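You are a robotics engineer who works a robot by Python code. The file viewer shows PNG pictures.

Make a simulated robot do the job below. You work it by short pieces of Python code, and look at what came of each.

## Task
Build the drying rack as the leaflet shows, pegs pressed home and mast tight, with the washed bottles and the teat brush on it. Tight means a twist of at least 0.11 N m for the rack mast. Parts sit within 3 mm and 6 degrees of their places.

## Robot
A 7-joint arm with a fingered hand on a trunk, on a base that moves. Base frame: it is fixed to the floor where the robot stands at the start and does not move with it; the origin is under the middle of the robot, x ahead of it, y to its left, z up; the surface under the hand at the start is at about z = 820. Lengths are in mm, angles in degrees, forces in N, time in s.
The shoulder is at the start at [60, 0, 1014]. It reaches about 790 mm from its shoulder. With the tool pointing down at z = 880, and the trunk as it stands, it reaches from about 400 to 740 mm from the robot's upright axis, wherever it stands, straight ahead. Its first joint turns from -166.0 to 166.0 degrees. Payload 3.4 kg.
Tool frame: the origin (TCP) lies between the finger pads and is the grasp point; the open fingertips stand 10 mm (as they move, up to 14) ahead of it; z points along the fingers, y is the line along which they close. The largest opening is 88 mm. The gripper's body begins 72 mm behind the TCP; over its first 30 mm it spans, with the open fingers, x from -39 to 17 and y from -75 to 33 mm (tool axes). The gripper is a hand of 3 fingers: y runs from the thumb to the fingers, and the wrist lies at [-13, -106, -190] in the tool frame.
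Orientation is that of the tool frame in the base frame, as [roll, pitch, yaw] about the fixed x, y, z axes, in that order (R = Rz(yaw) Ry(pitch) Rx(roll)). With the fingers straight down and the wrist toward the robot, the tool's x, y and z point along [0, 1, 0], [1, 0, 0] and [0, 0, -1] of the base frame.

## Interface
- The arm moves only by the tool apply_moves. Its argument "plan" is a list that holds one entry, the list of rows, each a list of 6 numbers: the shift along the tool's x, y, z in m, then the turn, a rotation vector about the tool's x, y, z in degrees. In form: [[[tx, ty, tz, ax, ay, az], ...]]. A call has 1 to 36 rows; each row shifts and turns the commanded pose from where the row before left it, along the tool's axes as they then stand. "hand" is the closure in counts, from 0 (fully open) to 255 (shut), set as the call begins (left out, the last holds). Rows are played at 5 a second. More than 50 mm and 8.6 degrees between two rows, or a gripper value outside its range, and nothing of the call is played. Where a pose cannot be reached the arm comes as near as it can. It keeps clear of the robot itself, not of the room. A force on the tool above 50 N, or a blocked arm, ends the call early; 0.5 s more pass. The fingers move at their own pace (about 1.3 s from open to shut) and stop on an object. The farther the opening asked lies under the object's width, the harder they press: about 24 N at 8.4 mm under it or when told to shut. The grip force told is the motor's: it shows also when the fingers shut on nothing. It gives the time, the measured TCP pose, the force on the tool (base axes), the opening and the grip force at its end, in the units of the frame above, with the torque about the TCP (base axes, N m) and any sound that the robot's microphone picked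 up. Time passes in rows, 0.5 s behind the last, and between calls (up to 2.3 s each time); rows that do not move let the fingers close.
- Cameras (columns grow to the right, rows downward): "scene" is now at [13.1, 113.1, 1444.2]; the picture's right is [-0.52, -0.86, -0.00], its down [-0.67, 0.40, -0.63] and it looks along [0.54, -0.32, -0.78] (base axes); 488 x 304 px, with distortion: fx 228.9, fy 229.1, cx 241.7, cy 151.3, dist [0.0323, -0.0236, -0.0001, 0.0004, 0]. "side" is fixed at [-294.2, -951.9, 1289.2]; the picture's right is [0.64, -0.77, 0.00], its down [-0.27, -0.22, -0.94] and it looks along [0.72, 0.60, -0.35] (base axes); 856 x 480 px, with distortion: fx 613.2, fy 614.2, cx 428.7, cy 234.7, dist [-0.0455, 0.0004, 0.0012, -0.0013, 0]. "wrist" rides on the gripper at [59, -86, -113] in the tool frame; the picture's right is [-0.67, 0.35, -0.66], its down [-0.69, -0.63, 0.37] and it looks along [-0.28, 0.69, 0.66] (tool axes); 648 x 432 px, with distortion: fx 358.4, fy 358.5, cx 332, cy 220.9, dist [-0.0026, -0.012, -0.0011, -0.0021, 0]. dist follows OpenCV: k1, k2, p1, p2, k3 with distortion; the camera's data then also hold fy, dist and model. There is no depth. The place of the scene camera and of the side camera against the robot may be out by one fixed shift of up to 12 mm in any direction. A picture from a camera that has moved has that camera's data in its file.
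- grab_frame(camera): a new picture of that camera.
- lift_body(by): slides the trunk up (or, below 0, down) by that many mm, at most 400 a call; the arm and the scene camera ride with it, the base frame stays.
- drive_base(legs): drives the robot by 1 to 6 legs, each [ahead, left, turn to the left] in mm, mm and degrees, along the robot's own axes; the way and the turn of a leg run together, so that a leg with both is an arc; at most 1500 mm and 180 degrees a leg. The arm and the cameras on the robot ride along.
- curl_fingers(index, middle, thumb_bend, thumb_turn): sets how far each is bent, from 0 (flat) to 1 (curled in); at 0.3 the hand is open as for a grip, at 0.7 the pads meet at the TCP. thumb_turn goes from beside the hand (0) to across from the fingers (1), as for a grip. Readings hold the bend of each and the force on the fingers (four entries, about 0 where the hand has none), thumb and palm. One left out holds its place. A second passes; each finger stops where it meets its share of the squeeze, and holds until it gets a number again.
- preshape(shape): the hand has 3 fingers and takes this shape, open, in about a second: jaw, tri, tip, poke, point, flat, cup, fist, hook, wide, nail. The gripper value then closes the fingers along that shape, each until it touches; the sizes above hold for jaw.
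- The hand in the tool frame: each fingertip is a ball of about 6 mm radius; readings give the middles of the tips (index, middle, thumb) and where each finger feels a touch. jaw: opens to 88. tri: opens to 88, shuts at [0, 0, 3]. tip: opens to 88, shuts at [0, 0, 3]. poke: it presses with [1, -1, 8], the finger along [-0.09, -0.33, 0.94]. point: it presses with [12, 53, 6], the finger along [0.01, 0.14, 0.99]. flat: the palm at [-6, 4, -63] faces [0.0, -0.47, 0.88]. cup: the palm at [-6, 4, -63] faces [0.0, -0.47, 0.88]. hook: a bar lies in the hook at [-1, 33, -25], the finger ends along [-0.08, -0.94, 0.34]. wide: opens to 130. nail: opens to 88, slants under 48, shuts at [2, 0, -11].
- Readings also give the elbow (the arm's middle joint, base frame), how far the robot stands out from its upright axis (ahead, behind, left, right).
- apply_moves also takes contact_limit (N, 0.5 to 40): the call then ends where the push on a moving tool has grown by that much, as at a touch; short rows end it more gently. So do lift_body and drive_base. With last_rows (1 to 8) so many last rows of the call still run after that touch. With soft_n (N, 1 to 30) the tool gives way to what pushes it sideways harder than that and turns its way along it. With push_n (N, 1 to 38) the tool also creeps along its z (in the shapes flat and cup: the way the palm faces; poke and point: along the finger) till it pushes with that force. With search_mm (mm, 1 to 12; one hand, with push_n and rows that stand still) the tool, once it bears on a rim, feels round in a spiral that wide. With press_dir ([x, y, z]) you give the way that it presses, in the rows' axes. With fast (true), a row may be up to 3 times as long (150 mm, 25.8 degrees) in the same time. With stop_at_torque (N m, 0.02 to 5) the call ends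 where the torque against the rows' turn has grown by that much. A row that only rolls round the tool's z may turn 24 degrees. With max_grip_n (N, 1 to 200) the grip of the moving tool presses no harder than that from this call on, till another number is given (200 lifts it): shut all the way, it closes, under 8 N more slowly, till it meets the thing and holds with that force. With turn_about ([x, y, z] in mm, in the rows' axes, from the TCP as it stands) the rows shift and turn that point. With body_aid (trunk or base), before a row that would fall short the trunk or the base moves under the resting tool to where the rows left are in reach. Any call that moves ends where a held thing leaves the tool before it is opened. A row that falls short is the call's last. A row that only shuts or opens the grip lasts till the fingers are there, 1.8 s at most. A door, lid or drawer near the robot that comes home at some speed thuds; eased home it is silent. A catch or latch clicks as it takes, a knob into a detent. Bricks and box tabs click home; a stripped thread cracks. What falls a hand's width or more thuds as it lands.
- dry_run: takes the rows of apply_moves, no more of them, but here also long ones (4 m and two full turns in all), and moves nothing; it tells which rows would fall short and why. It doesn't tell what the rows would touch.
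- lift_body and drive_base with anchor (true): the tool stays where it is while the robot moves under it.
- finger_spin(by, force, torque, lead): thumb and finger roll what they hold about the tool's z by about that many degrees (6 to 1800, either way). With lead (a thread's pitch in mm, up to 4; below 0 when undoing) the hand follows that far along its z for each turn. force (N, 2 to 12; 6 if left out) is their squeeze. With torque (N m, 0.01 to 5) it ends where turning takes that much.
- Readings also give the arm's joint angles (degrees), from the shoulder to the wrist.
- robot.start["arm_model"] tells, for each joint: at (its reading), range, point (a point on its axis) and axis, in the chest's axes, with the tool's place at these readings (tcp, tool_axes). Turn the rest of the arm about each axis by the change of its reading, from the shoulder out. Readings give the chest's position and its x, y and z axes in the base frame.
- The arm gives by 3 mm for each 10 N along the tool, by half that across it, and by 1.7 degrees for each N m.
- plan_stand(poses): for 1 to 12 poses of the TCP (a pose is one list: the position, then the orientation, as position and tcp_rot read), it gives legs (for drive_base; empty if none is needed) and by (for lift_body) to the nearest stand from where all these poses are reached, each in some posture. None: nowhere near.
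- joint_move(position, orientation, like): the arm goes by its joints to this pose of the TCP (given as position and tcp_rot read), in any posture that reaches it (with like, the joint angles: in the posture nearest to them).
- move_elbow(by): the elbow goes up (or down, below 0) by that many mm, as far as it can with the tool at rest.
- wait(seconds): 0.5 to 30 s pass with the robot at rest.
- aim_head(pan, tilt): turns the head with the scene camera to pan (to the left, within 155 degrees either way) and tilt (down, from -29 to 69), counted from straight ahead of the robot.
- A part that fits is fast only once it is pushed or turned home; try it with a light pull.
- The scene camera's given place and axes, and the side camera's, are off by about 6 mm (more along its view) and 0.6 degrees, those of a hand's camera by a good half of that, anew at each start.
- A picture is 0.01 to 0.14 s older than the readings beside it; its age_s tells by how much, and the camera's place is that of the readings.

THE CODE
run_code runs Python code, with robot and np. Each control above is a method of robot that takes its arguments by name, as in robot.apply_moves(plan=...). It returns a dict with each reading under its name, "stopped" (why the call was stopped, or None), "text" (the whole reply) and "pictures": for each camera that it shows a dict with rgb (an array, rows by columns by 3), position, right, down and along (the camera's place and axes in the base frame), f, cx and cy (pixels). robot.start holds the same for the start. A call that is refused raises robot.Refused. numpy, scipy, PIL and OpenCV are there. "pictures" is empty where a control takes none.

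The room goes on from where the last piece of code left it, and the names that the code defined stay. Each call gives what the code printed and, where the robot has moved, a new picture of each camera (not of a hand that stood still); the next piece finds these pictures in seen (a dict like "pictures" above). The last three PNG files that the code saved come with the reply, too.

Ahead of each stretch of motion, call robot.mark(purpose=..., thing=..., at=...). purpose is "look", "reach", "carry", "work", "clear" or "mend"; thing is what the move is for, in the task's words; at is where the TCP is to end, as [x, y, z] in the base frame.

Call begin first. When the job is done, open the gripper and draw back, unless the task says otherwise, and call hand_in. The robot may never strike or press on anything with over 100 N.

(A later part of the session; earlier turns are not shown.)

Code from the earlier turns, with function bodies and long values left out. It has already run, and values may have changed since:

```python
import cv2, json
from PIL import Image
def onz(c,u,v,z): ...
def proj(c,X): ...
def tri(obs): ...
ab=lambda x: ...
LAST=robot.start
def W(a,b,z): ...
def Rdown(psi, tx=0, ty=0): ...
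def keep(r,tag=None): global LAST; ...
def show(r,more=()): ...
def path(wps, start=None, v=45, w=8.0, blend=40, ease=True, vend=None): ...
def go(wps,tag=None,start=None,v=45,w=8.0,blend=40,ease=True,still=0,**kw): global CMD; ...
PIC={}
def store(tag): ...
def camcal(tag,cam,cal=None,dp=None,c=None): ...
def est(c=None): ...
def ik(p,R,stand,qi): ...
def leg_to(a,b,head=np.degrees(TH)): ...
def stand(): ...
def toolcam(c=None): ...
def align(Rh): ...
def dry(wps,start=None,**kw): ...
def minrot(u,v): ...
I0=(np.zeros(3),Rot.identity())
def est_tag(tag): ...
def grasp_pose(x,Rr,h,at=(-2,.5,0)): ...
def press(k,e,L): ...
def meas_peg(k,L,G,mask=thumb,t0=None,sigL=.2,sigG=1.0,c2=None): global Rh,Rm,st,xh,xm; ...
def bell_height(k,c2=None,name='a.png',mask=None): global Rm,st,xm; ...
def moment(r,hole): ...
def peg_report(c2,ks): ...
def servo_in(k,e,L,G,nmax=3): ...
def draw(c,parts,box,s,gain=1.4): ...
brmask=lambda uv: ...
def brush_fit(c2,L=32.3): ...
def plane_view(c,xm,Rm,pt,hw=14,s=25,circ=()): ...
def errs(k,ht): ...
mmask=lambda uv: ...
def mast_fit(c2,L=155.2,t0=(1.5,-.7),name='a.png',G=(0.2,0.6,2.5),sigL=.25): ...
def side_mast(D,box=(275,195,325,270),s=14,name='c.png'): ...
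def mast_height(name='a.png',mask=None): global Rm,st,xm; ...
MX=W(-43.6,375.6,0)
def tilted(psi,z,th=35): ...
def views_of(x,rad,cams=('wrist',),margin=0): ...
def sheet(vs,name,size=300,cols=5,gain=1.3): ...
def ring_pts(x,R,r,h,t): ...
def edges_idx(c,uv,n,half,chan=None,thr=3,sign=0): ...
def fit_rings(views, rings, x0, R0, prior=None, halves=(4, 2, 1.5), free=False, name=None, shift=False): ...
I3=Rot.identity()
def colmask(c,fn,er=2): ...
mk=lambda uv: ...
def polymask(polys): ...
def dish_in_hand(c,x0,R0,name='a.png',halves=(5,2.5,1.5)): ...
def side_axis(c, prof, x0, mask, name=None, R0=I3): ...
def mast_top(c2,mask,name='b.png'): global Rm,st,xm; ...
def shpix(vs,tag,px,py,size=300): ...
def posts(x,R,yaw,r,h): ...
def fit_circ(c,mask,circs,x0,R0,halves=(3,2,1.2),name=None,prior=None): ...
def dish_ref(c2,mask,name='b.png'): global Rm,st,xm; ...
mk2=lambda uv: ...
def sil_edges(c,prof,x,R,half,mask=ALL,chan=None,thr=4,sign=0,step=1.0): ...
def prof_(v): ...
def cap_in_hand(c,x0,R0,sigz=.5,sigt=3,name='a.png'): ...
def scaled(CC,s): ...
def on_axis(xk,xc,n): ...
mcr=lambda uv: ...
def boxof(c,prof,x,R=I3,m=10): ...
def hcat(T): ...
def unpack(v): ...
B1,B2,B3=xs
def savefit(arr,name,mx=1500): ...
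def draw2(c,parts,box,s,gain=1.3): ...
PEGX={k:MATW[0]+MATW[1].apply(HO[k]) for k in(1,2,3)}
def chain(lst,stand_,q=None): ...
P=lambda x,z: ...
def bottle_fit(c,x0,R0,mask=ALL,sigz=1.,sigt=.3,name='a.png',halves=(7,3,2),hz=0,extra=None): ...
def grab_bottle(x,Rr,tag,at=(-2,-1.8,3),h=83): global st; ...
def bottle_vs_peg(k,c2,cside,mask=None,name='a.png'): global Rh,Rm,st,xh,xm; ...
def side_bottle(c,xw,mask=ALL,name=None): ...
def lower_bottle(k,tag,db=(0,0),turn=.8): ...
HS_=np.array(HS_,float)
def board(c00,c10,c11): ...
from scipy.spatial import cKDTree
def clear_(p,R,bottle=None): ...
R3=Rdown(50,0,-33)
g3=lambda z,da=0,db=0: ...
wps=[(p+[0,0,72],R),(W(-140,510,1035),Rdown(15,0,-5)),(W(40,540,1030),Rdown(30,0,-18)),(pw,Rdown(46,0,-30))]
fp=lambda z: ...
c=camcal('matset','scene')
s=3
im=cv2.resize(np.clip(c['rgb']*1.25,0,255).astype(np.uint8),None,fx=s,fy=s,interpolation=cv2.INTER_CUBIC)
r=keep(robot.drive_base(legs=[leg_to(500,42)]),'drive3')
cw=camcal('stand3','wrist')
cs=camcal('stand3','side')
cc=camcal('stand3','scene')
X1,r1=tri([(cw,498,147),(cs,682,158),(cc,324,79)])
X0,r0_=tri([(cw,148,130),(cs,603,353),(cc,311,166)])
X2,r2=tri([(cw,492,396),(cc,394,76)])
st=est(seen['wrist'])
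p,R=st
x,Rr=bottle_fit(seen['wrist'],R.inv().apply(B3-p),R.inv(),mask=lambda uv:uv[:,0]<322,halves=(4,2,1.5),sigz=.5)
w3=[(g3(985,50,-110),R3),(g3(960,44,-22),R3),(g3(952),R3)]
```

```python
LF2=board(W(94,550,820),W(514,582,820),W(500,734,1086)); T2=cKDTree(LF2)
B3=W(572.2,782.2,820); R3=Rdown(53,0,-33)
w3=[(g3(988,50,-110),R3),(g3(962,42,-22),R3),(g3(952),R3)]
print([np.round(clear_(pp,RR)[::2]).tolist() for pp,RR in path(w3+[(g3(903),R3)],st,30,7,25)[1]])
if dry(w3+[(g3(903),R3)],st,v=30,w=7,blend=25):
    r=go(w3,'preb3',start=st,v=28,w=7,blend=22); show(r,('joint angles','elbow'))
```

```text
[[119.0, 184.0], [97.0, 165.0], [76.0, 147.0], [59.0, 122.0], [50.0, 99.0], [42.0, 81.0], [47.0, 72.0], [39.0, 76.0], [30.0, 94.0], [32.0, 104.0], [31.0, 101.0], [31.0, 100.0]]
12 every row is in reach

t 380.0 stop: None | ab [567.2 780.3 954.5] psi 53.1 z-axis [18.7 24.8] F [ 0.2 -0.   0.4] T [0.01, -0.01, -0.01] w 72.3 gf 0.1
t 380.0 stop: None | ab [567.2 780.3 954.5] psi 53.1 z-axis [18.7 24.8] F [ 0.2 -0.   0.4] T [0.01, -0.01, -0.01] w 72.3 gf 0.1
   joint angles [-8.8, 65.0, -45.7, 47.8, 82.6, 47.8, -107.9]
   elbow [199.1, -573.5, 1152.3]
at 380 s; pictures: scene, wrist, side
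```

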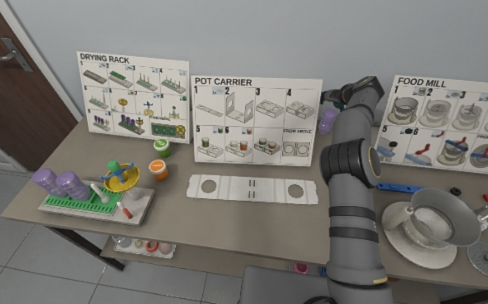

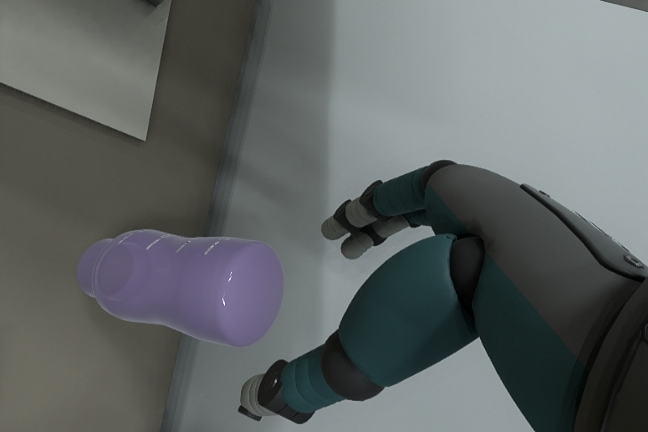

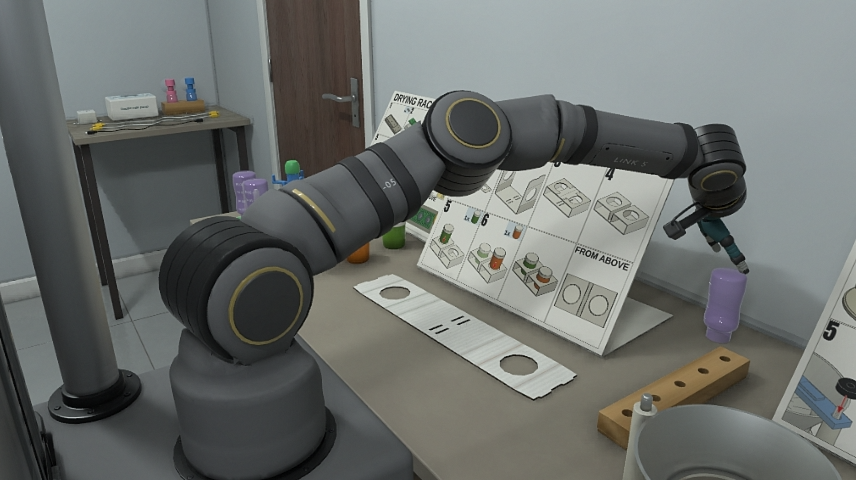

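```python
store('preb3')
st=est(seen['wrist']); p,R=st
x0=R.inv().apply(B3-p); x,Rr=bottle_fit(seen['wrist'],x0,R.inv(),sigz=1); print(x0,ab(p+R.apply(x)))
tgt=x+Rr.apply([0,0,82])-np.array([-1.6,-2,3]); print(tgt,ab(R.apply(tgt)))
```

```text
preb3 cam in tool [  59.8  -87.5 -113.2]
bottle mouth [67.62, -1.6, 112.95] up [-31.1, -0.1, -48.1] at h82 [23.11, -1.73, 44.08] rms 0.15 330
[ 69.   -2.2 115.7] [571.5 782.3 823. ]
[24.7  0.3 41.1] [  0.7   1.4 -47.9]
at 380 s; pictures: a.png
```

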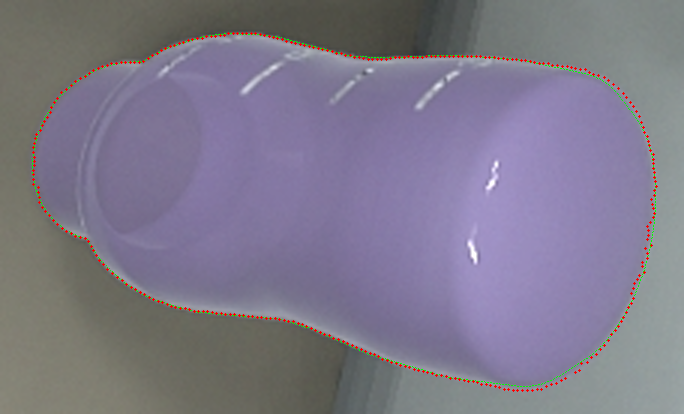

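```python
xw=p+R.apply(x); up=Rr.as_matrix()[:,2]
robot.mark(purpose='reach',thing='washed bottle',at=[float(v) for v in p+R.apply(tgt)])
r=go([(tgt+up*30,I3),(tgt,I3)],'b3down',start=I0,v=12,blend=8,contact_limit=3)
c2=robot.grab_frame(camera='wrist')['pictures']['wrist']; st=est(c2); p,R=st
x,Rr=bottle_fit(c2,R.inv().apply(xw-p),R.inv(),mask=lambda uv:(uv[:,0]<335)&~((uv[:,0]>238)&(uv[:,1]>352))&~((uv[:,0]>315)&(uv[:,1]<260)))
up=Rr.as_matrix()[:,2]; h=(3-x[2])/up[2]; g=x+up*h; print('axis at z=3',g,'h',h)
if r['stopped'] is None and np.hypot((g[0]+1.6)*.84,g[1]+2)<2.6:
    r=keep(robot.apply_moves(plan=[[[0.]*6]*5],hand=255,max_grip_n=8),'b3grip'); show(r,('finger forces','fingertips'))
```

```text
t 383.1 stop: None | ab [567.5 781.8 906.1] psi 53.1 z-axis [18.7 24.8] F [0.4 0.4 0.7] T [0.02, 0.0, 0.0] w 72.3 gf 0.0
bottle mouth [43.52, -2.84, 73.49] up [-31.2, -0.0, -48.1] at h82 [-1.07, -2.85, 4.67] rms 0.11 226
axis at z=3 [-2.1 -2.8  3. ] h 83.9906063955214
t 385.7 stop: None | ab [567.6 781.7 905.8] psi 53.1 z-axis [18.7 24.8] F [-0.3 -0.1  0.2] T [-0.01, 0.02, 0.05] w 40.8 gf 7.6
   finger forces [5.4, 2.6, 0.0, 0.0, 7.7, 0.0]
   fingertips [[5.0, 24.5, 2.8], [-8.8, 24.1, 3.1], [-0.2, -29.6, 2.0]]
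   > touch: [[4.0, 20.1, 3.6], [-9.0, 19.7, 2.9], [-0.8, -25.1, 3.2]]
at 386 s; pictures: scene, wrist, side, a.png
```

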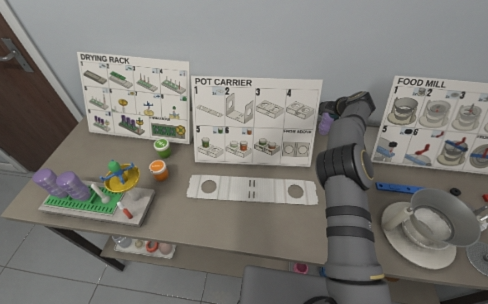

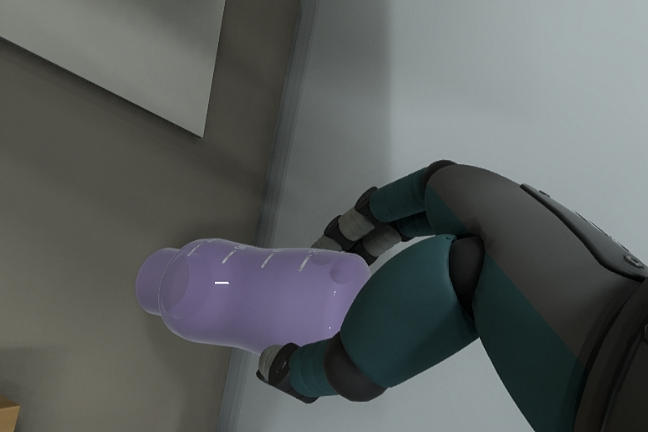

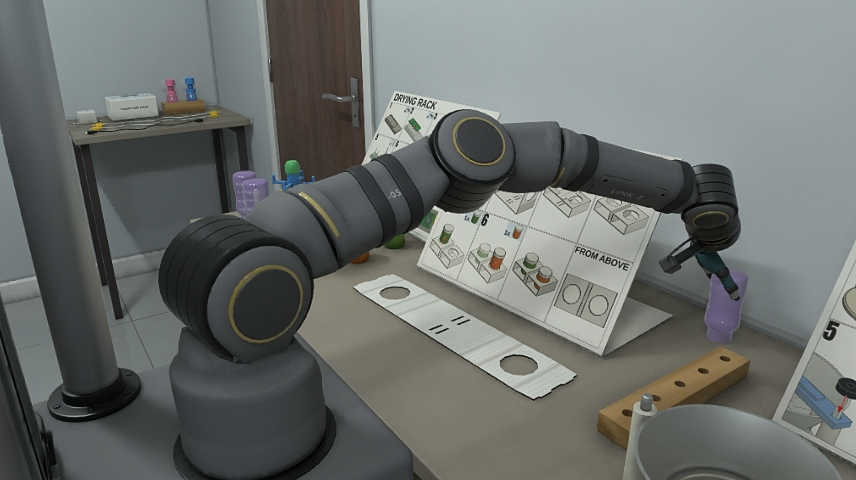

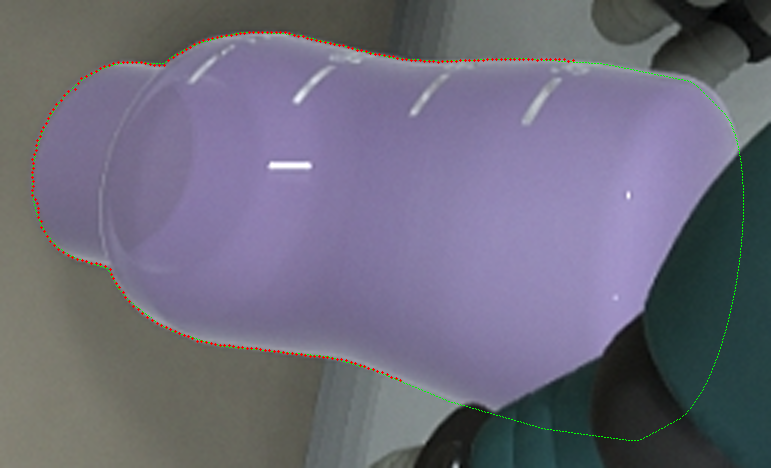

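```python
store('b3grip')
st=est(seen['wrist']); p,R=st
mkb3=polymask([[(254,362),(266,340),(300,338),(335,328),(345,300),(366,272),(372,262),(310,240),(440,150),(648,150),(648,432),(360,402),(300,406),(254,384)]])
xh,Rh=bottle_fit(seen['wrist'],x,Rr,mask=mkb3,sigz=.5,sigt=3,halves=(4,3,2))
def hold_R(psi):
    R_=Rdown(psi,0,-33); return minrot((R_*Rh).as_matrix()[:,2],np.array([0,0,1.]))*R_
w4=[(p+W(3,0,42),R),(p+W(44,-22,58),R),(p+W(50,-120,85),R),(W(575,530,1035),hold_R(45)),(W(210,492,1056),hold_R(22))]
ok=dry(w4,st,v=36,w=7,blend=22); q=np.array(LAST['joint angles'])
for pp,RR in path(w4,st,36,7,22)[1]:
    q,e=ik(pp,RR,(506,41,1065),q); print(np.round(ab(pp)),np.round(q),round(e,1),np.round(clear_(pp,RR,(xh,Rh))),'mouth z',round((pp+RR.apply(xh))[2]))
Rt=hold_R(14); pt=P(PEGX[3],949)-Rt.apply(xh); p5=w4[-1][0]+W(-206,0,0)
w5=[(W(-115,470,1056),hold_R(16)),(pt+W(0,14,17),Rt),(pt,Rt)]
def rack_clear(pp,RR,bottle=None):
    S=HS_ if bottle is None else np.vstack([HS_]+[np.r_[bottle[0]+bottle[1].apply([0,0,h_]),25][None] for h_ in(25,50,85)])
    qq=pp+RR.apply(S[:,:3]); out=[]
    for c_,r_,z_ in((MX,46,961),(MX,42,998),(MX,13,1023),(PEGX[2],25,955)):
        out.append((np.hypot(np.maximum(np.hypot(*(qq[:,:2]-c_[:2]).T)-r_,0),np.maximum(qq[:,2]-z_,0))-S[:,3]).min())
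    return np.round(out)
for pp,RR in path(w5+[(pt-[0,0,98],Rt)],(p5,w4[-1][1]),30,7,25)[1]:
    q,e=ik(pp,RR,(300,42,1065),q); print(np.round(ab(pp)),np.round(q),round(e,1),rack_clear(pp,RR,(xh,Rh)))
```

```text
b3grip cam in tool [  59.6  -86.6 -113.3]
bottle mouth [42.64, -3.82, 72.96] up [-31.7, 0.4, -47.7] at h82 [-2.72, -3.25, 4.66] rms 0.10 251
21 every row is in reach

[569. 782. 924.] [   6.   62.   -9.   48.   49.   34. -104.] 0.0 [ 31.  23. 102.  45.] mouth z 839
[584. 774. 953.] [  11.   58.   -2.   49.   40.   36. -100.] 0.0 [32. 22. 94. 53.] mouth z 868
[609. 753. 965.] [  14.   52.    0.   57.   42.   36. -106.] 0.0 [41. 22. 74. 74.] mouth z 880
[614. 720. 975.] [  16.   43.    1.   71.   47.   33. -113.] 0.0 [ 47.   2.  73. 107.] mouth z 890
[616. 686. 984.] [  18.   34.    0.   83.   52.   32. -120.] 0.0 [ 42.   2.  79. 141.] mouth z 900
[614. 652. 994.] [  18.   26.    0.   93.   56.   31. -124.] 0.0 [ 50.   1.  89. 174.] mouth z 910
[ 604.  620. 1005.] [  18.   18.    0.  103.   58.   28. -125.] 0.0 [ 60.   1. 113. 206.] mouth z 920
[ 594.  588. 1016.] [  17.   10.    0.  112.   59.   26. -124.] 0.0 [ 78.   0. 142. 237.] mouth z 931
[ 583.  556. 1026.] [  16.    2.    0.  120.   57.   24. -121.] 0.0 [ 97.  29. 172. 268.] mouth z 942
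[ 563.  530. 1035.] [  13.   -6.    1.  126.   51.   20. -111.] 0.0 [108.  29. 205. 293.] mouth z 951
[ 528.  525. 1038.] [  7.  -9.   2. 129.  36.  14. -89.] 0.0 [102.  29. 234. 297.] mouth z 953
[ 493.  521. 1040.] [  2. -10.   5. 129.   5.  12. -52.] 0.0 [103.  29. 264. 300.] mouth z 955
[ 458.  518. 1042.] [ -7.  -9.   5. 129. -29.  14. -12.] 0.0 [105.  29. 294. 302.] mouth z 957
[ 423.  514. 1044.] [-18.  -8.   2. 127. -47.  21.  12.] 0.0 [107.  29. 326. 304.] mouth z 959
[ 388.  510. 1046.] [-26.  -5.   1. 123. -54.  28.  24.] 0.0 [109.  29. 358. 307.] mouth z 961
[ 352.  507. 1048.] [-33.  -1.   1. 119. -57.  35.  32.] 0.0 [111.  29. 391. 309.] mouth z 963
[ 317.  503. 1050.] [-40.   3.   1. 113. -57.  41.  37.] 0.0 [113.  29. 424. 311.] mouth z 965
[ 282.  500. 1052.] [-45.   8.   0. 107. -56.  48.  41.] 0.0 [115.  29. 458. 314.] mouth z 967
[ 247.  496. 1054.] [-49.  14.   0.  99. -55.  54.  43.] 0.0 [117.  29. 492. 317.] mouth z 969
[ 222.  493. 1055.] [-52.  19.   0.  93. -54.  58.  44.] 0.0 [119.  29. 516. 319.] mouth z 971
[ 210.  492. 1056.] [-53.  21.   0.  89. -53.  60.  44.] 0.0 [120.  29. 528. 320.] mouth z 972
[ -10.  489. 1056.] [-55.  23.   0.  86. -53.  62.  45.] 0.0 [ 56.  52.  68. 158.]
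[ -38.  484. 1056.] [-57.  29.   0.  78. -52.  67.  45.] 0.0 [ 46.  41.  59. 144.]
[ -66.  479. 1056.] [-60.  35.   0.  68. -51.  72.  45.] 0.0 [ 42.  36.  52. 135.]
[ -95.  474. 1056.] [-62.  42.   0.  56. -50.  78.  43.] 0.0 [ 45.  39.  56. 118.]
[-116.  456. 1055.] [-65.  48.   0.  48. -49.  83.  43.] 0.0 [42. 37. 58. 92.]
[-123.  429. 1054.] [-68.  47.   0.  50. -49.  85.  47.] 0.0 [30. 23. 52. 69.]
[-129.  401. 1052.] [-71.  45.   0.  52. -49.  87.  50.] 0.0 [24. 16. 45. 50.]
[-134.  373. 1046.] [-74.  45.   0.  55. -48.  88.  53.] 0.0 [21. 18. 47. 34.]
[-135.  358. 1023.] [-76.  45.   0.  59. -48.  87.  58.] 0.0 [17. 21. 50. 23.]
[-135.  357.  994.] [-76.  46.  -0.  62. -48.  84.  61.] 0.0 [17. 21. 50. 22.]
[-135.  357.  965.] [-76.  48.  -0.  64. -49.  81.  64.] 0.0 [17. 21. 50. 22.]
[-135.  357.  945.] [-76.  49.  -0.  65. -49.  79.  66.] 0.0 [17. 21. 50. 22.]
[-135.  357.  935.] [-76.  50.  -0.  66. -49.  79.  67.] 0.0 [17. 21. 50. 17.]
at 386 s; pictures: scene, wrist, side, a.png
```

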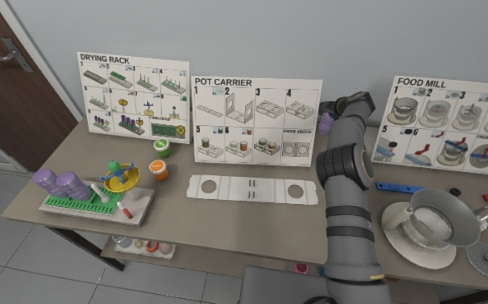

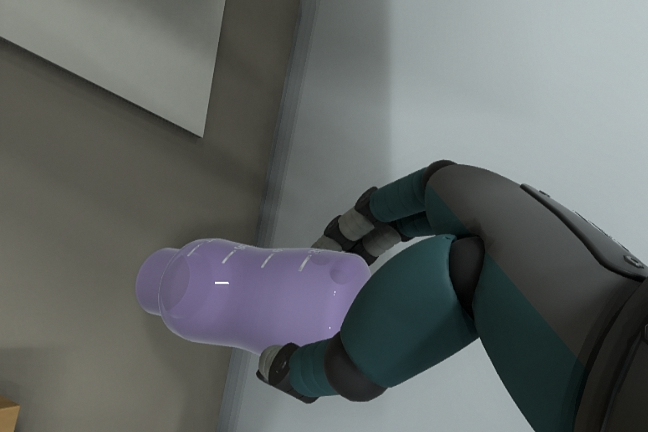

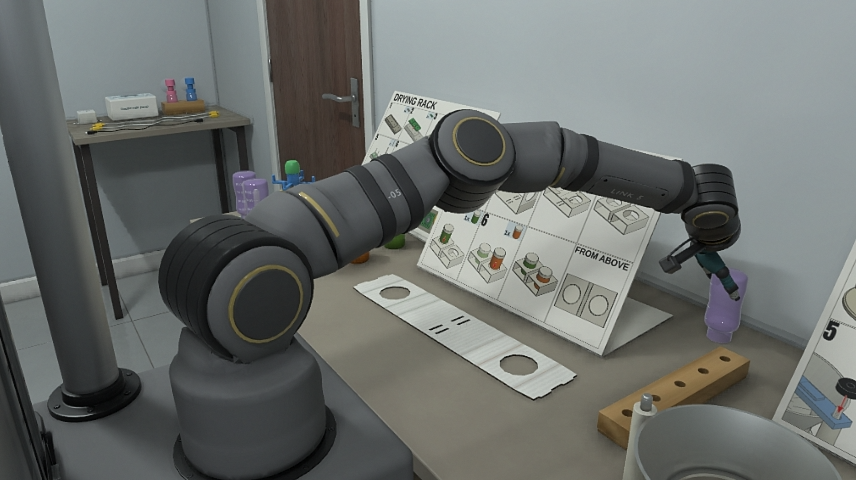

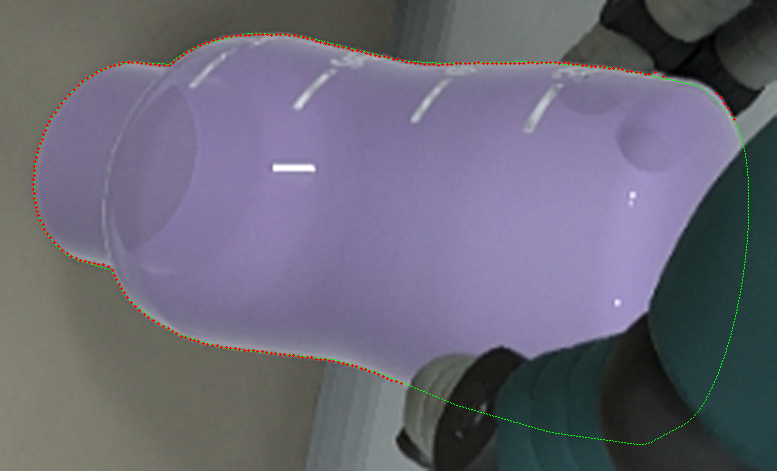

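```python
w4=[(p+W(3,0,42),R),(p+W(44,-22,58),R),(p+W(50,-115,90),R),(W(575,560,1050),hold_R(46)),(W(235,505,1060),hold_R(23))]
print(min(clear_(pp,RR,(xh,Rh))[0] for pp,RR in path(w4,st,15,3,22)[1]))
if dry(w4,st,v=32,w=7,blend=22):
    robot.mark(purpose='carry',thing='washed bottle',at=[float(v) for v in pt])
    r=go(w4,'b3out',start=st,v=32,w=7,blend=22); show(r,('joint angles','finger forces'))
    assert r['stopped'] is None and r['grip_width']>35
    r=keep(robot.drive_base(legs=[leg_to(280,41)]),'drive4'); show(r,('joint angles','elbow')); print(stand())
```

```text
30.565289229386522
22 every row is in reach

t 391.4 stop: None | ab [ 236.5  504.2 1058.7] psi 23.2 z-axis [29. 13.] F [-0.2  0.  -0.7] T [0.01, -0.01, 0.01] w 39.5 gf 7.9
   > touch: [[3.1, 19.9, 3.1], [-9.0, 20.5, 3.0], [-2.1, -25.7, 3.4]]
t 391.4 stop: None | ab [ 236.5  504.2 1058.7] psi 23.2 z-axis [29. 13.] F [-0.2  0.  -0.7] T [0.01, -0.01, 0.01] w 39.5 gf 7.9
   joint angles [-40.2, 17.0, 11.5, 94.6, -57.5, 57.7, 43.7]
   finger forces [4.6, 2.9, 0.0, 0.0, 7.3, 0.1]
   > touch: [[3.1, 19.9, 3.1], [-9.0, 20.5, 3.0], [-2.1, -25.7, 3.4]]
t 393.5 stop: None | ab [   7.   503.1 1057.7] psi 23.3 z-axis [29. 13.] F [ 0.3 -0.2  0.3] T [0.02, -0.03, -0.04] w 39.3 gf 8.0
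   joint angles [-40.1, 17.1, 11.5, 94.5, -57.5, 57.7, 43.6]
   elbow [115.7, -246.3, 1302.8]
   > touch: [[3.9, 18.8, 3.8], [-9.2, 20.0, 3.0], [-0.7, -26.5, 2.6]]
(array([277.1,  41.3]), -16.2)
at 393 s; pictures: scene, wrist, side
```

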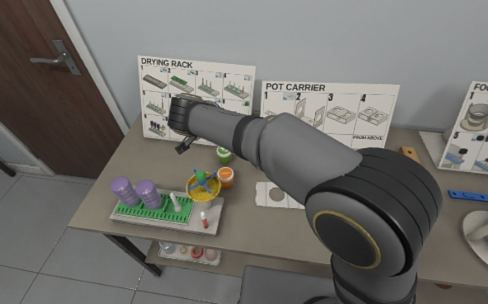

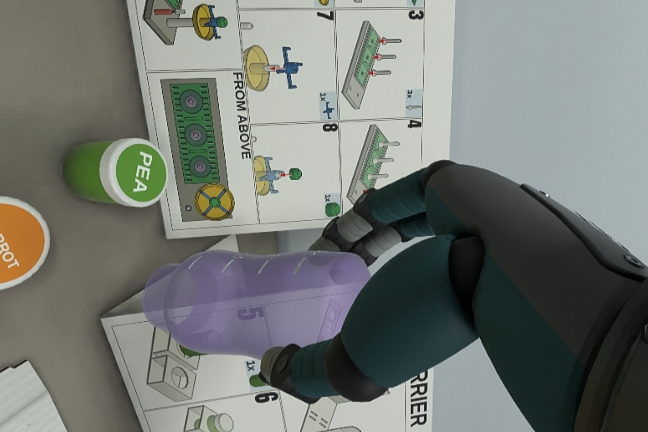

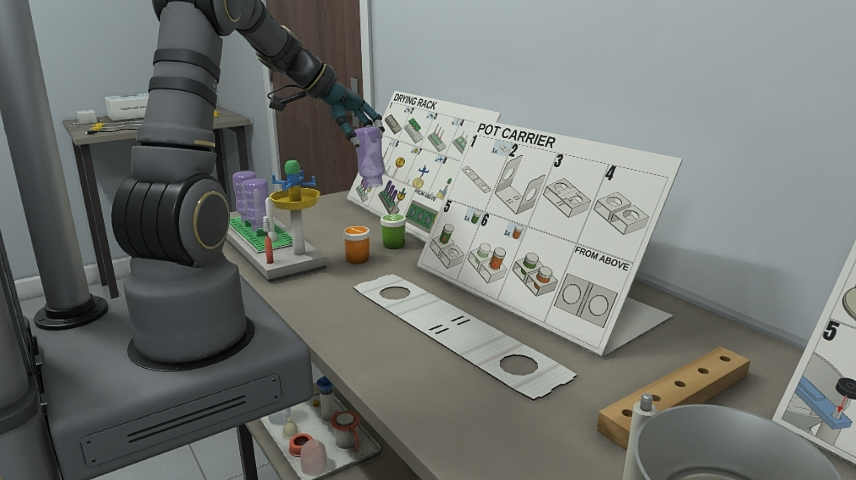

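```python
store('b3mid')
st=est(seen['wrist']); p,R=st
G_=xh+Rh.apply([0,0,83])
xh,Rh=bottle_fit(seen['wrist'],xh,Rh,mask=mkb3,sigz=.7,sigt=8,halves=(9,5,3,2),extra=lambda x,R_:3*(x+R_.apply([0,0,83])-G_)/1.2)
print('lean in world',ab((R*Rh).as_matrix()[:,2])*57.3)
Rt=hold_R(14); pt=P(PEGX[3],950)-Rt.apply(xh); print(ab(pt),ab(Rt.as_matrix()[:,2])*57.3)
w5=[(W(-128,478,1058),hold_R(16)),(pt+W(-5,16,18),Rt),(pt,Rt)]
for pp,RR in path(w5+[(pt-[0,0,99],Rt)],st,26,7,22)[1]: print(np.round(ab(pp)),rack_clear(pp,RR,(xh,Rh)))
dry(w5+[(pt-[0,0,99],Rt)],st,v=26,w=7,blend=22)
```

```text
b3mid cam in tool [  57.8  -86.9 -112.6]
bottle mouth [34.8, -5.74, 78.18] up [-27.5, 2.4, -50.2] at h82 [-4.5, -2.34, 6.29] rms 0.18 220
lean in world [-5.3 -0.5 57.1]
[-136.9  355.4 1035.5] [ 26.2   8.6 -50.2]
[  -4.  501. 1058.] [ 73.  70.  67. 165.]
[ -28.  497. 1058.] [ 62.  58.  71. 153.]
[ -53.  492. 1058.] [ 55.  50.  64. 145.]
[ -77.  488. 1058.] [ 53.  48.  61. 140.]
[-101.  483. 1058.] [ 56.  51.  66. 124.]
[-123.  473. 1058.] [ 59.  54.  73. 103.]
[-132.  451. 1057.] [48. 43. 68. 81.]
[-135.  426. 1056.] [37. 31. 60. 62.]
[-138.  402. 1055.] [31. 24. 53. 46.]
[-140.  378. 1051.] [28. 22. 51. 34.]
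[-138.  360. 1036.] [20. 22. 51. 25.]
[-137.  355. 1012.] [17. 21. 50. 22.]
[-137.  355.  987.] [17. 21. 50. 22.]
[-137.  355.  962.] [17. 21. 50. 22.]
[-137.  355.  945.] [17. 21. 50. 22.]
[-137.  355.  936.] [17. 21. 50. 20.]
16 every row is in reach
at 393 s; pictures: scene, wrist, side, a.png
```

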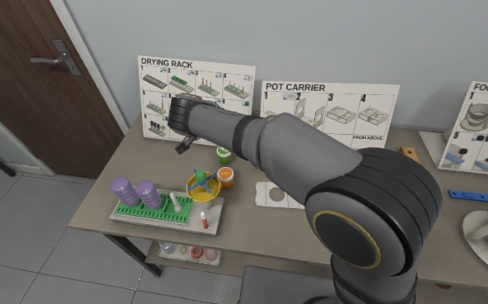

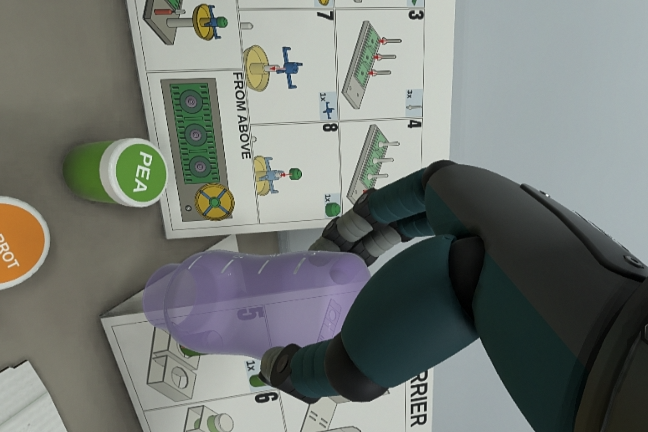

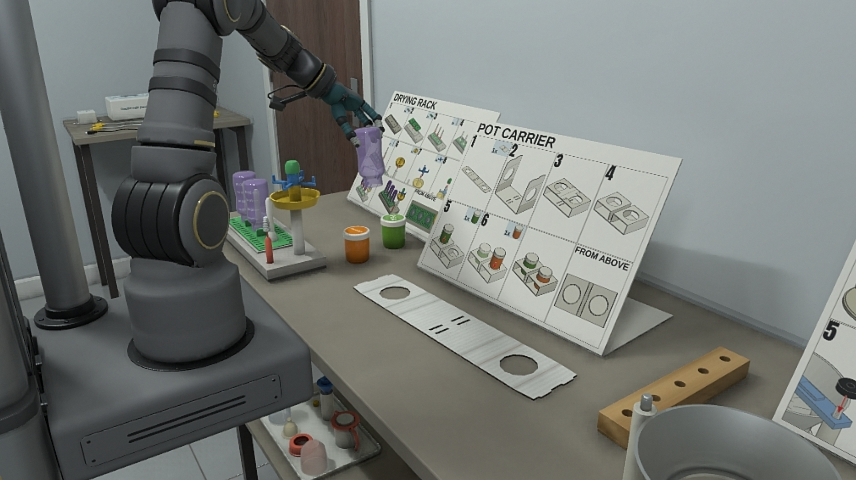

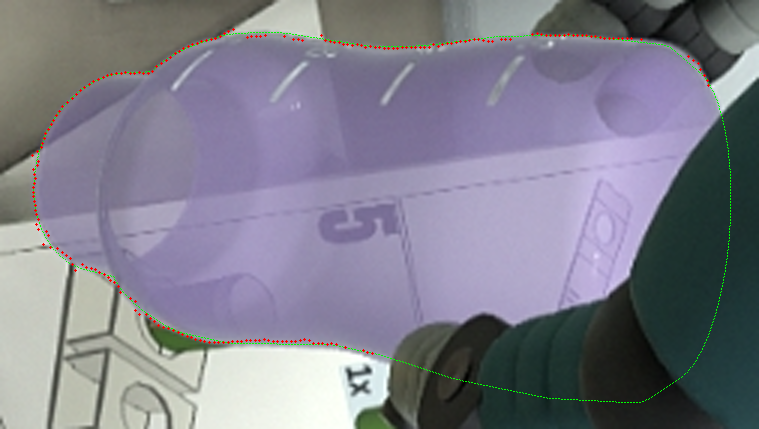

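```python
robot.mark(purpose='carry',thing='washed bottle',at=[float(v) for v in pt])
r=go(w5,'b3hover',start=st,v=24,w=7,blend=22); show(r,('finger forces','fingertips','joint angles'))
def bottle_vs_peg3(c2,cside):
    global xh,Rh
    G_=xh+Rh.apply([0,0,83])
    xh,Rh=bottle_fit(c2,xh,Rh,mask=mkb3,sigz=1,sigt=8,halves=(7,4,2),extra=lambda x,R_:3*(x+R_.apply([0,0,83])-G_)/1.2,name=None)
    return bottle_vs_peg(3,c2,cside,mask=mkb3)
c2=robot.grab_frame(camera='wrist')['pictures']['wrist']; c3=robot.grab_frame(camera='side')['pictures']['side']
e=bottle_vs_peg3(c2,c3)
```

```text
t 396.5 stop: None | ab [-136.   355.7 1035. ] psi 14.1 z-axis [26.   8.7] F [-0.3  0.3 -0.9] T [-0.02, 0.0, -0.01] w 39.1 gf 8.6
   > touch: [[4.2, 20.0, 4.6], [-9.1, 19.5, 2.1], [-1.4, -26.1, 2.8]]
t 396.5 stop: None | ab [-136.   355.7 1035. ] psi 14.1 z-axis [26.   8.7] F [-0.3  0.3 -0.9] T [-0.02, 0.0, -0.01] w 39.1 gf 8.6
   finger forces [5.0, 3.0, 0.0, 0.0, 7.7, 0.0]
   fingertips [[4.9, 22.5, 3.8], [-8.8, 24.1, 3.1], [0.1, -30.4, 2.8]]
   joint angles [-64.8, 34.0, 15.0, 73.8, -56.1, 83.7, 66.5]
   > touch: [[4.2, 20.0, 4.6], [-9.1, 19.5, 2.1], [-1.4, -26.1, 2.8]]
bottle mouth [34.22, -4.86, 77.98] up [-26.5, 1.2, -50.8] at h82 [-3.65, -3.08, 5.27] rms 0.12 229
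bottle mouth [34.18, -4.84, 77.87] up [-26.3, 1.0, -50.9] at h82 [-3.44, -3.36, 5.03] rms 0.11 228
slots 5 corr [-1.29, 0.29, -0.94, 0.13, 0.07, -0.09] rms px 0.45
mouth from peg base (mat axes) [  0.2   1.3 100.9] tilt [-1.  -1.8] | by arm [  0.9   2.  102.4]
side: lateral off peg -6.04 dz -2.5 lean 4.39 lat (a,b) [-0.3 -0.9  0. ] | wrist: -1.33 lean 2.03
at 396 s; pictures: scene, wrist, side, a.png, b.png
```

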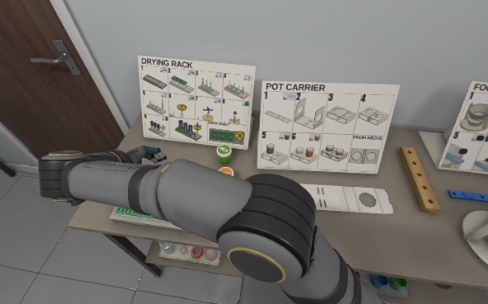

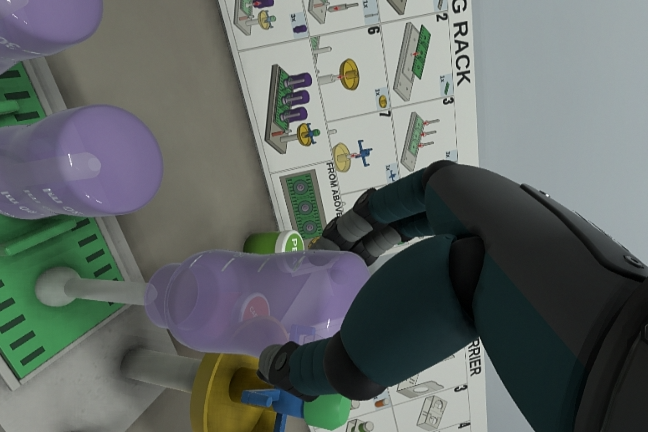

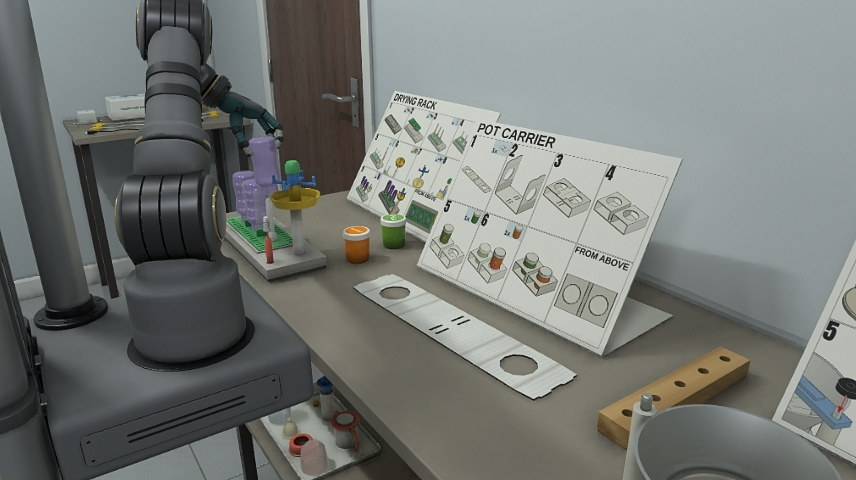

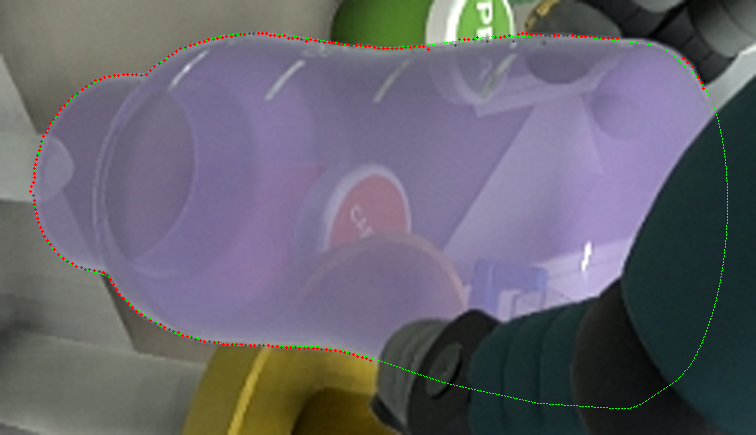

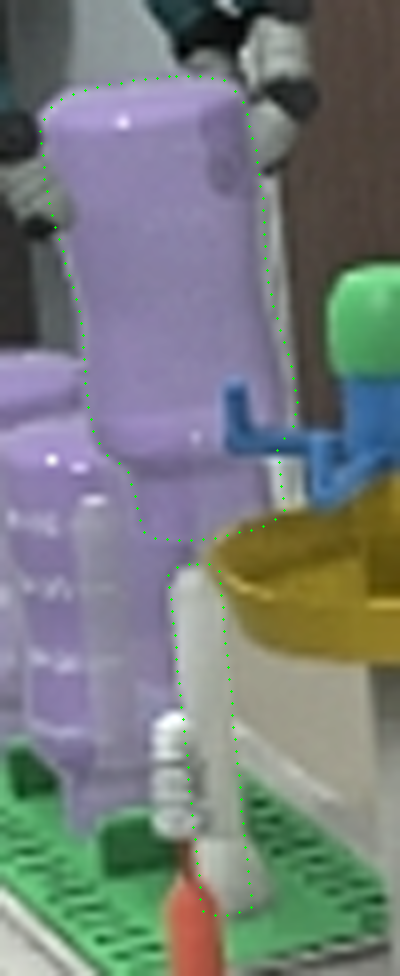

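```python
store('b3hover')
r=lower_bottle(3,'b3lower',db=(-.6,-.4),turn=.9)
c2=robot.grab_frame(camera='wrist')['pictures']['wrist']; c3=robot.grab_frame(camera='side')['pictures']['side']
e=bottle_vs_peg3(c2,c3)
```

```text
b3hover cam in tool [  59.3  -85.1 -113.8]
t 401.6 stop: stopped in row 22: the force on the tool changed by as much as was asked; the commanded pose now lies on the row's line, as far along as the tool got | ab [-135.4  356.2  936.6] psi 13.8 z-axis [25.4  7.4] F [-0.4 -0.7 -0.2] T [-0.04, -0.02, 0.03] w 38.9 gf 8.1
   > touch: [[4.2, 20.7, 4.7], [-9.0, 20.3, 3.1], [-2.0, -25.0, 3.0]]
t 401.6 stop: stopped in row 22: the force on the tool changed by as much as was asked; the commanded pose now lies on the row's line, as far along as the tool got | ab [-135.4  356.2  936.6] psi 13.8 z-axis [25.4  7.4] F [-0.4 -0.7 -0.2] T [-0.04, -0.02, 0.03] w 38.9 gf 8.1
   finger forces [4.9, 3.0, 0.0, 0.1, 7.5, 0.1]
   fingertips [[4.9, 22.5, 3.8], [-9.7, 23.3, 3.7], [-0.7, -29.7, 2.5]]
   > touch: [[4.2, 20.7, 4.7], [-9.0, 20.3, 3.1], [-2.0, -25.0, 3.0]]
bottle mouth [33.83, -5.35, 77.68] up [-26.5, 1.5, -50.8] at h82 [-4.11, -3.15, 5.02] rms 0.11 232
bottle mouth [33.85, -5.38, 77.66] up [-26.6, 1.6, -50.7] at h82 [-4.23, -3.04, 5.07] rms 0.12 232
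slots 12 corr [-1.96, -0.63, 0.18, -0.53, 0.23, -0.02] rms px 0.18
mouth from peg base (mat axes) [-1.6 -0.6  2.6] tilt [-0.3  0.7] | by arm [ 0.2 -0.6  3.2]
side: lateral off peg -1.07 dz -1.5 lean 0.68 lat (a,b) [-0.3 -0.9  0. ] | wrist: 1.05 lean -0.56
at 402 s; pictures: scene, wrist, side, a.png, b.png
```

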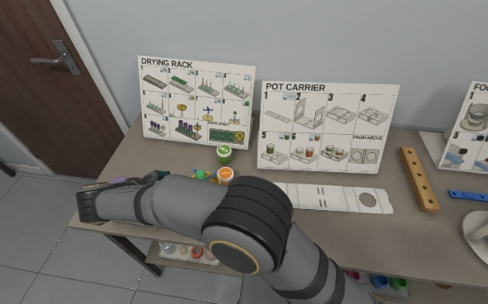

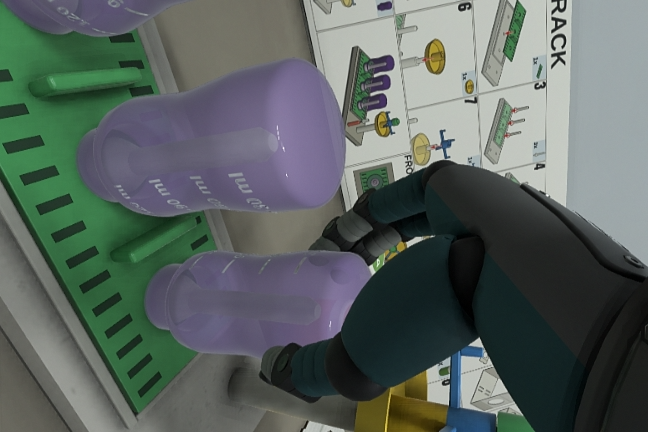

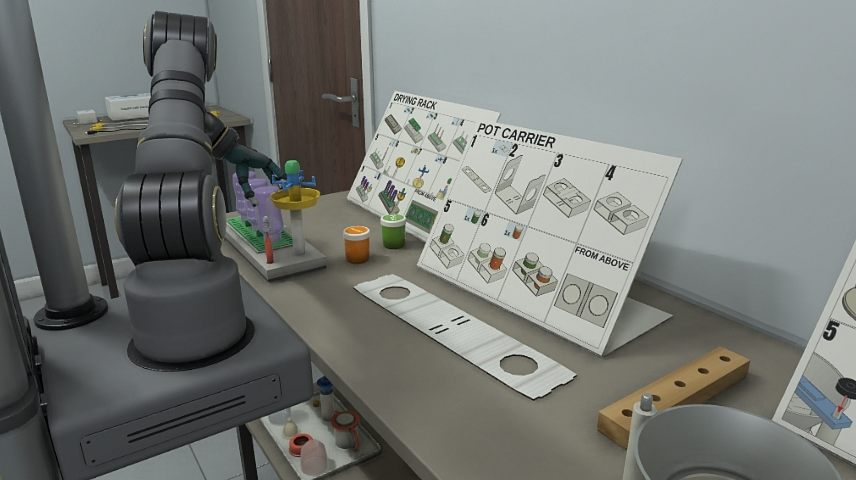

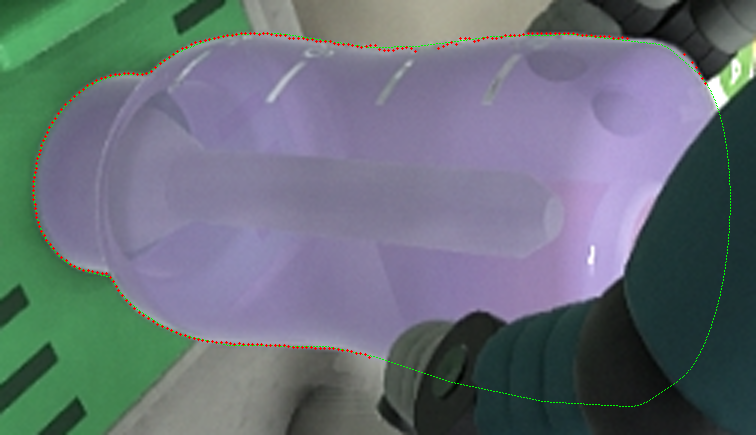

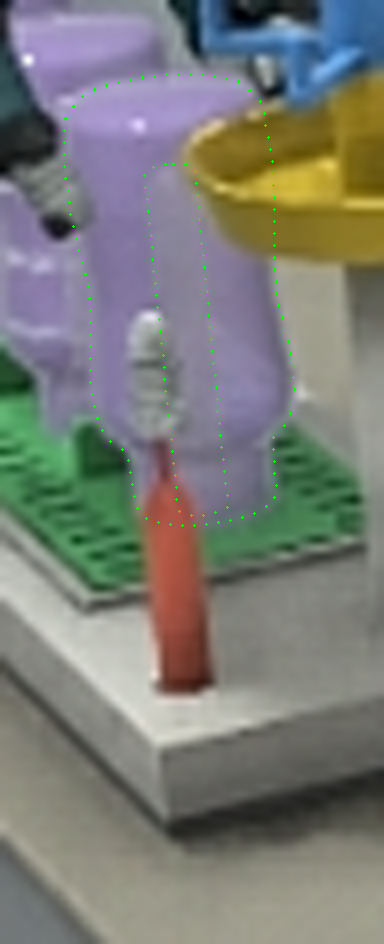

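```python
store('b3set')
st=est(seen['wrist']); p,R=st; tc=toolcam(seen['wrist'])
pts={'b1':P(PEGX[1],950),'b1m':P(PEGX[1],850),'b3':P(PEGX[3],950),'b3m':P(PEGX[3],850),'cap':P(MX,1022),'mastfoot':P(MX,845),'brush':W(-34.7,314.6,850)}
for pf,Rf in[(W(-40,210,1080),Rdown(25,0,-15)),(W(0,210,1070),Rdown(30,0,-15)),(W(-20,200,1060),Rdown(20,0,-20)),(W(-60,200,1060),Rdown(14,0,-25))]:
    print(ab(pf),{k:np.round(proj(tc,Rf.inv().apply(v-pf))[0]).astype(int).tolist() for k,v in pts.items()},np.round(ik(pf,Rf,(277,41,1065),np.array(LAST['joint angles']))[0]))
```

```text
b3set cam in tool [  60.3  -86.7 -112.9]
[ -40.  210. 1080.] {'b1': [214, -12], 'b1m': [154, 41], 'b3': [264, 147], 'b3m': [199, 175], 'cap': [367, 216], 'mastfoot': [236, 245], 'brush': [197, 271]} [-88.  -8.   3. 115. -41.  73.  73.]
[  -0.  210. 1070.] {'b1': [231, -39], 'b1m': [171, 15], 'b3': [270, 115], 'b3m': [205, 147], 'cap': [370, 185], 'mastfoot': [236, 222], 'brush': [195, 240]} [-88. -18.   2. 127. -41.  69.  70.]
[ -20.  200. 1060.] {'b1': [210, -95], 'b1m': [138, -33], 'b3': [266, 92], 'b3m': [191, 122], 'cap': [374, 168], 'mastfoot': [230, 199], 'brush': [193, 224]} [-90.  -5.   3. 117. -42.  79.  79.]
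[ -60.  200. 1060.] {'b1': [204, -95], 'b1m': [120, -40], 'b3': [265, 110], 'b3m': [185, 130], 'cap': [374, 190], 'mastfoot': [225, 204], 'brush': [191, 236]} [-90.   9.   3. 102. -41.  87.  80.]
at 402 s; pictures: none, as the robot has not moved
```

```python
pf,Rf=W(-50,210,1092),Rdown(32,0,-12)
print({k:np.round(proj(tc,Rf.inv().apply(v-pf))[0]).astype(int).tolist() for k,v in pts.items()})
wps=[(p+[0,0,115],R),(pf,Rf)]
print(np.min([rack_clear(pp,RR) for pp,RR in path(wps,st,8,2,35)[1]],axis=0))
if dry(wps,st,v=30,w=7,blend=35):
    robot.mark(purpose='clear',thing='washed bottle',at=[float(v) for v in pf])
    r=keep(robot.apply_moves(plan=[[[0.]*6]*2],hand=50),'b3open'); show(r,('finger forces',))
    assert r['grip_width']>58
    PIC['b3open']=dict(pics={k:robot.grab_frame(camera=k)['pictures'][k] for k in('wrist','side')},r=dict(LAST))
    r=go(wps,'back',start=est(),v=30,w=7,blend=35); show(r,('joint angles',))
```

```text
{'b1': [238, 44], 'b1m': [183, 88], 'b3': [275, 185], 'b3m': [215, 209], 'cap': [370, 253], 'mastfoot': [245, 278], 'brush': [206, 301]}
[41. 45. 65. 25.]
11 every row is in reach

t 403.1 stop: None | ab [-135.3  356.3  936.6] psi 13.8 z-axis [25.4  7.4] F [ 0.8 -0.5 -0.5] T [0.01, -0.02, 0.0] w 71.9 gf 0.0
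   finger forces [0.0, 0.0, 0.0, 0.0, 0.0, 0.1]
t 405.8 stop: None | ab [ -50.4  208.2 1092. ] psi 32.0 z-axis [9.8 6. ] F [-0.4  0.1 -0.8] T [0.01, -0.02, -0.02] w 71.9 gf 0.0
t 405.8 stop: None | ab [ -50.4  208.2 1092. ] psi 32.0 z-axis [9.8 6. ] F [-0.4  0.1 -0.8] T [0.01, -0.02, -0.02] w 71.9 gf 0.0
   joint angles [-64.3, -12.0, 22.1, 115.4, -34.9, 65.0, 62.6]
at 406 s; pictures: scene, wrist, side
```

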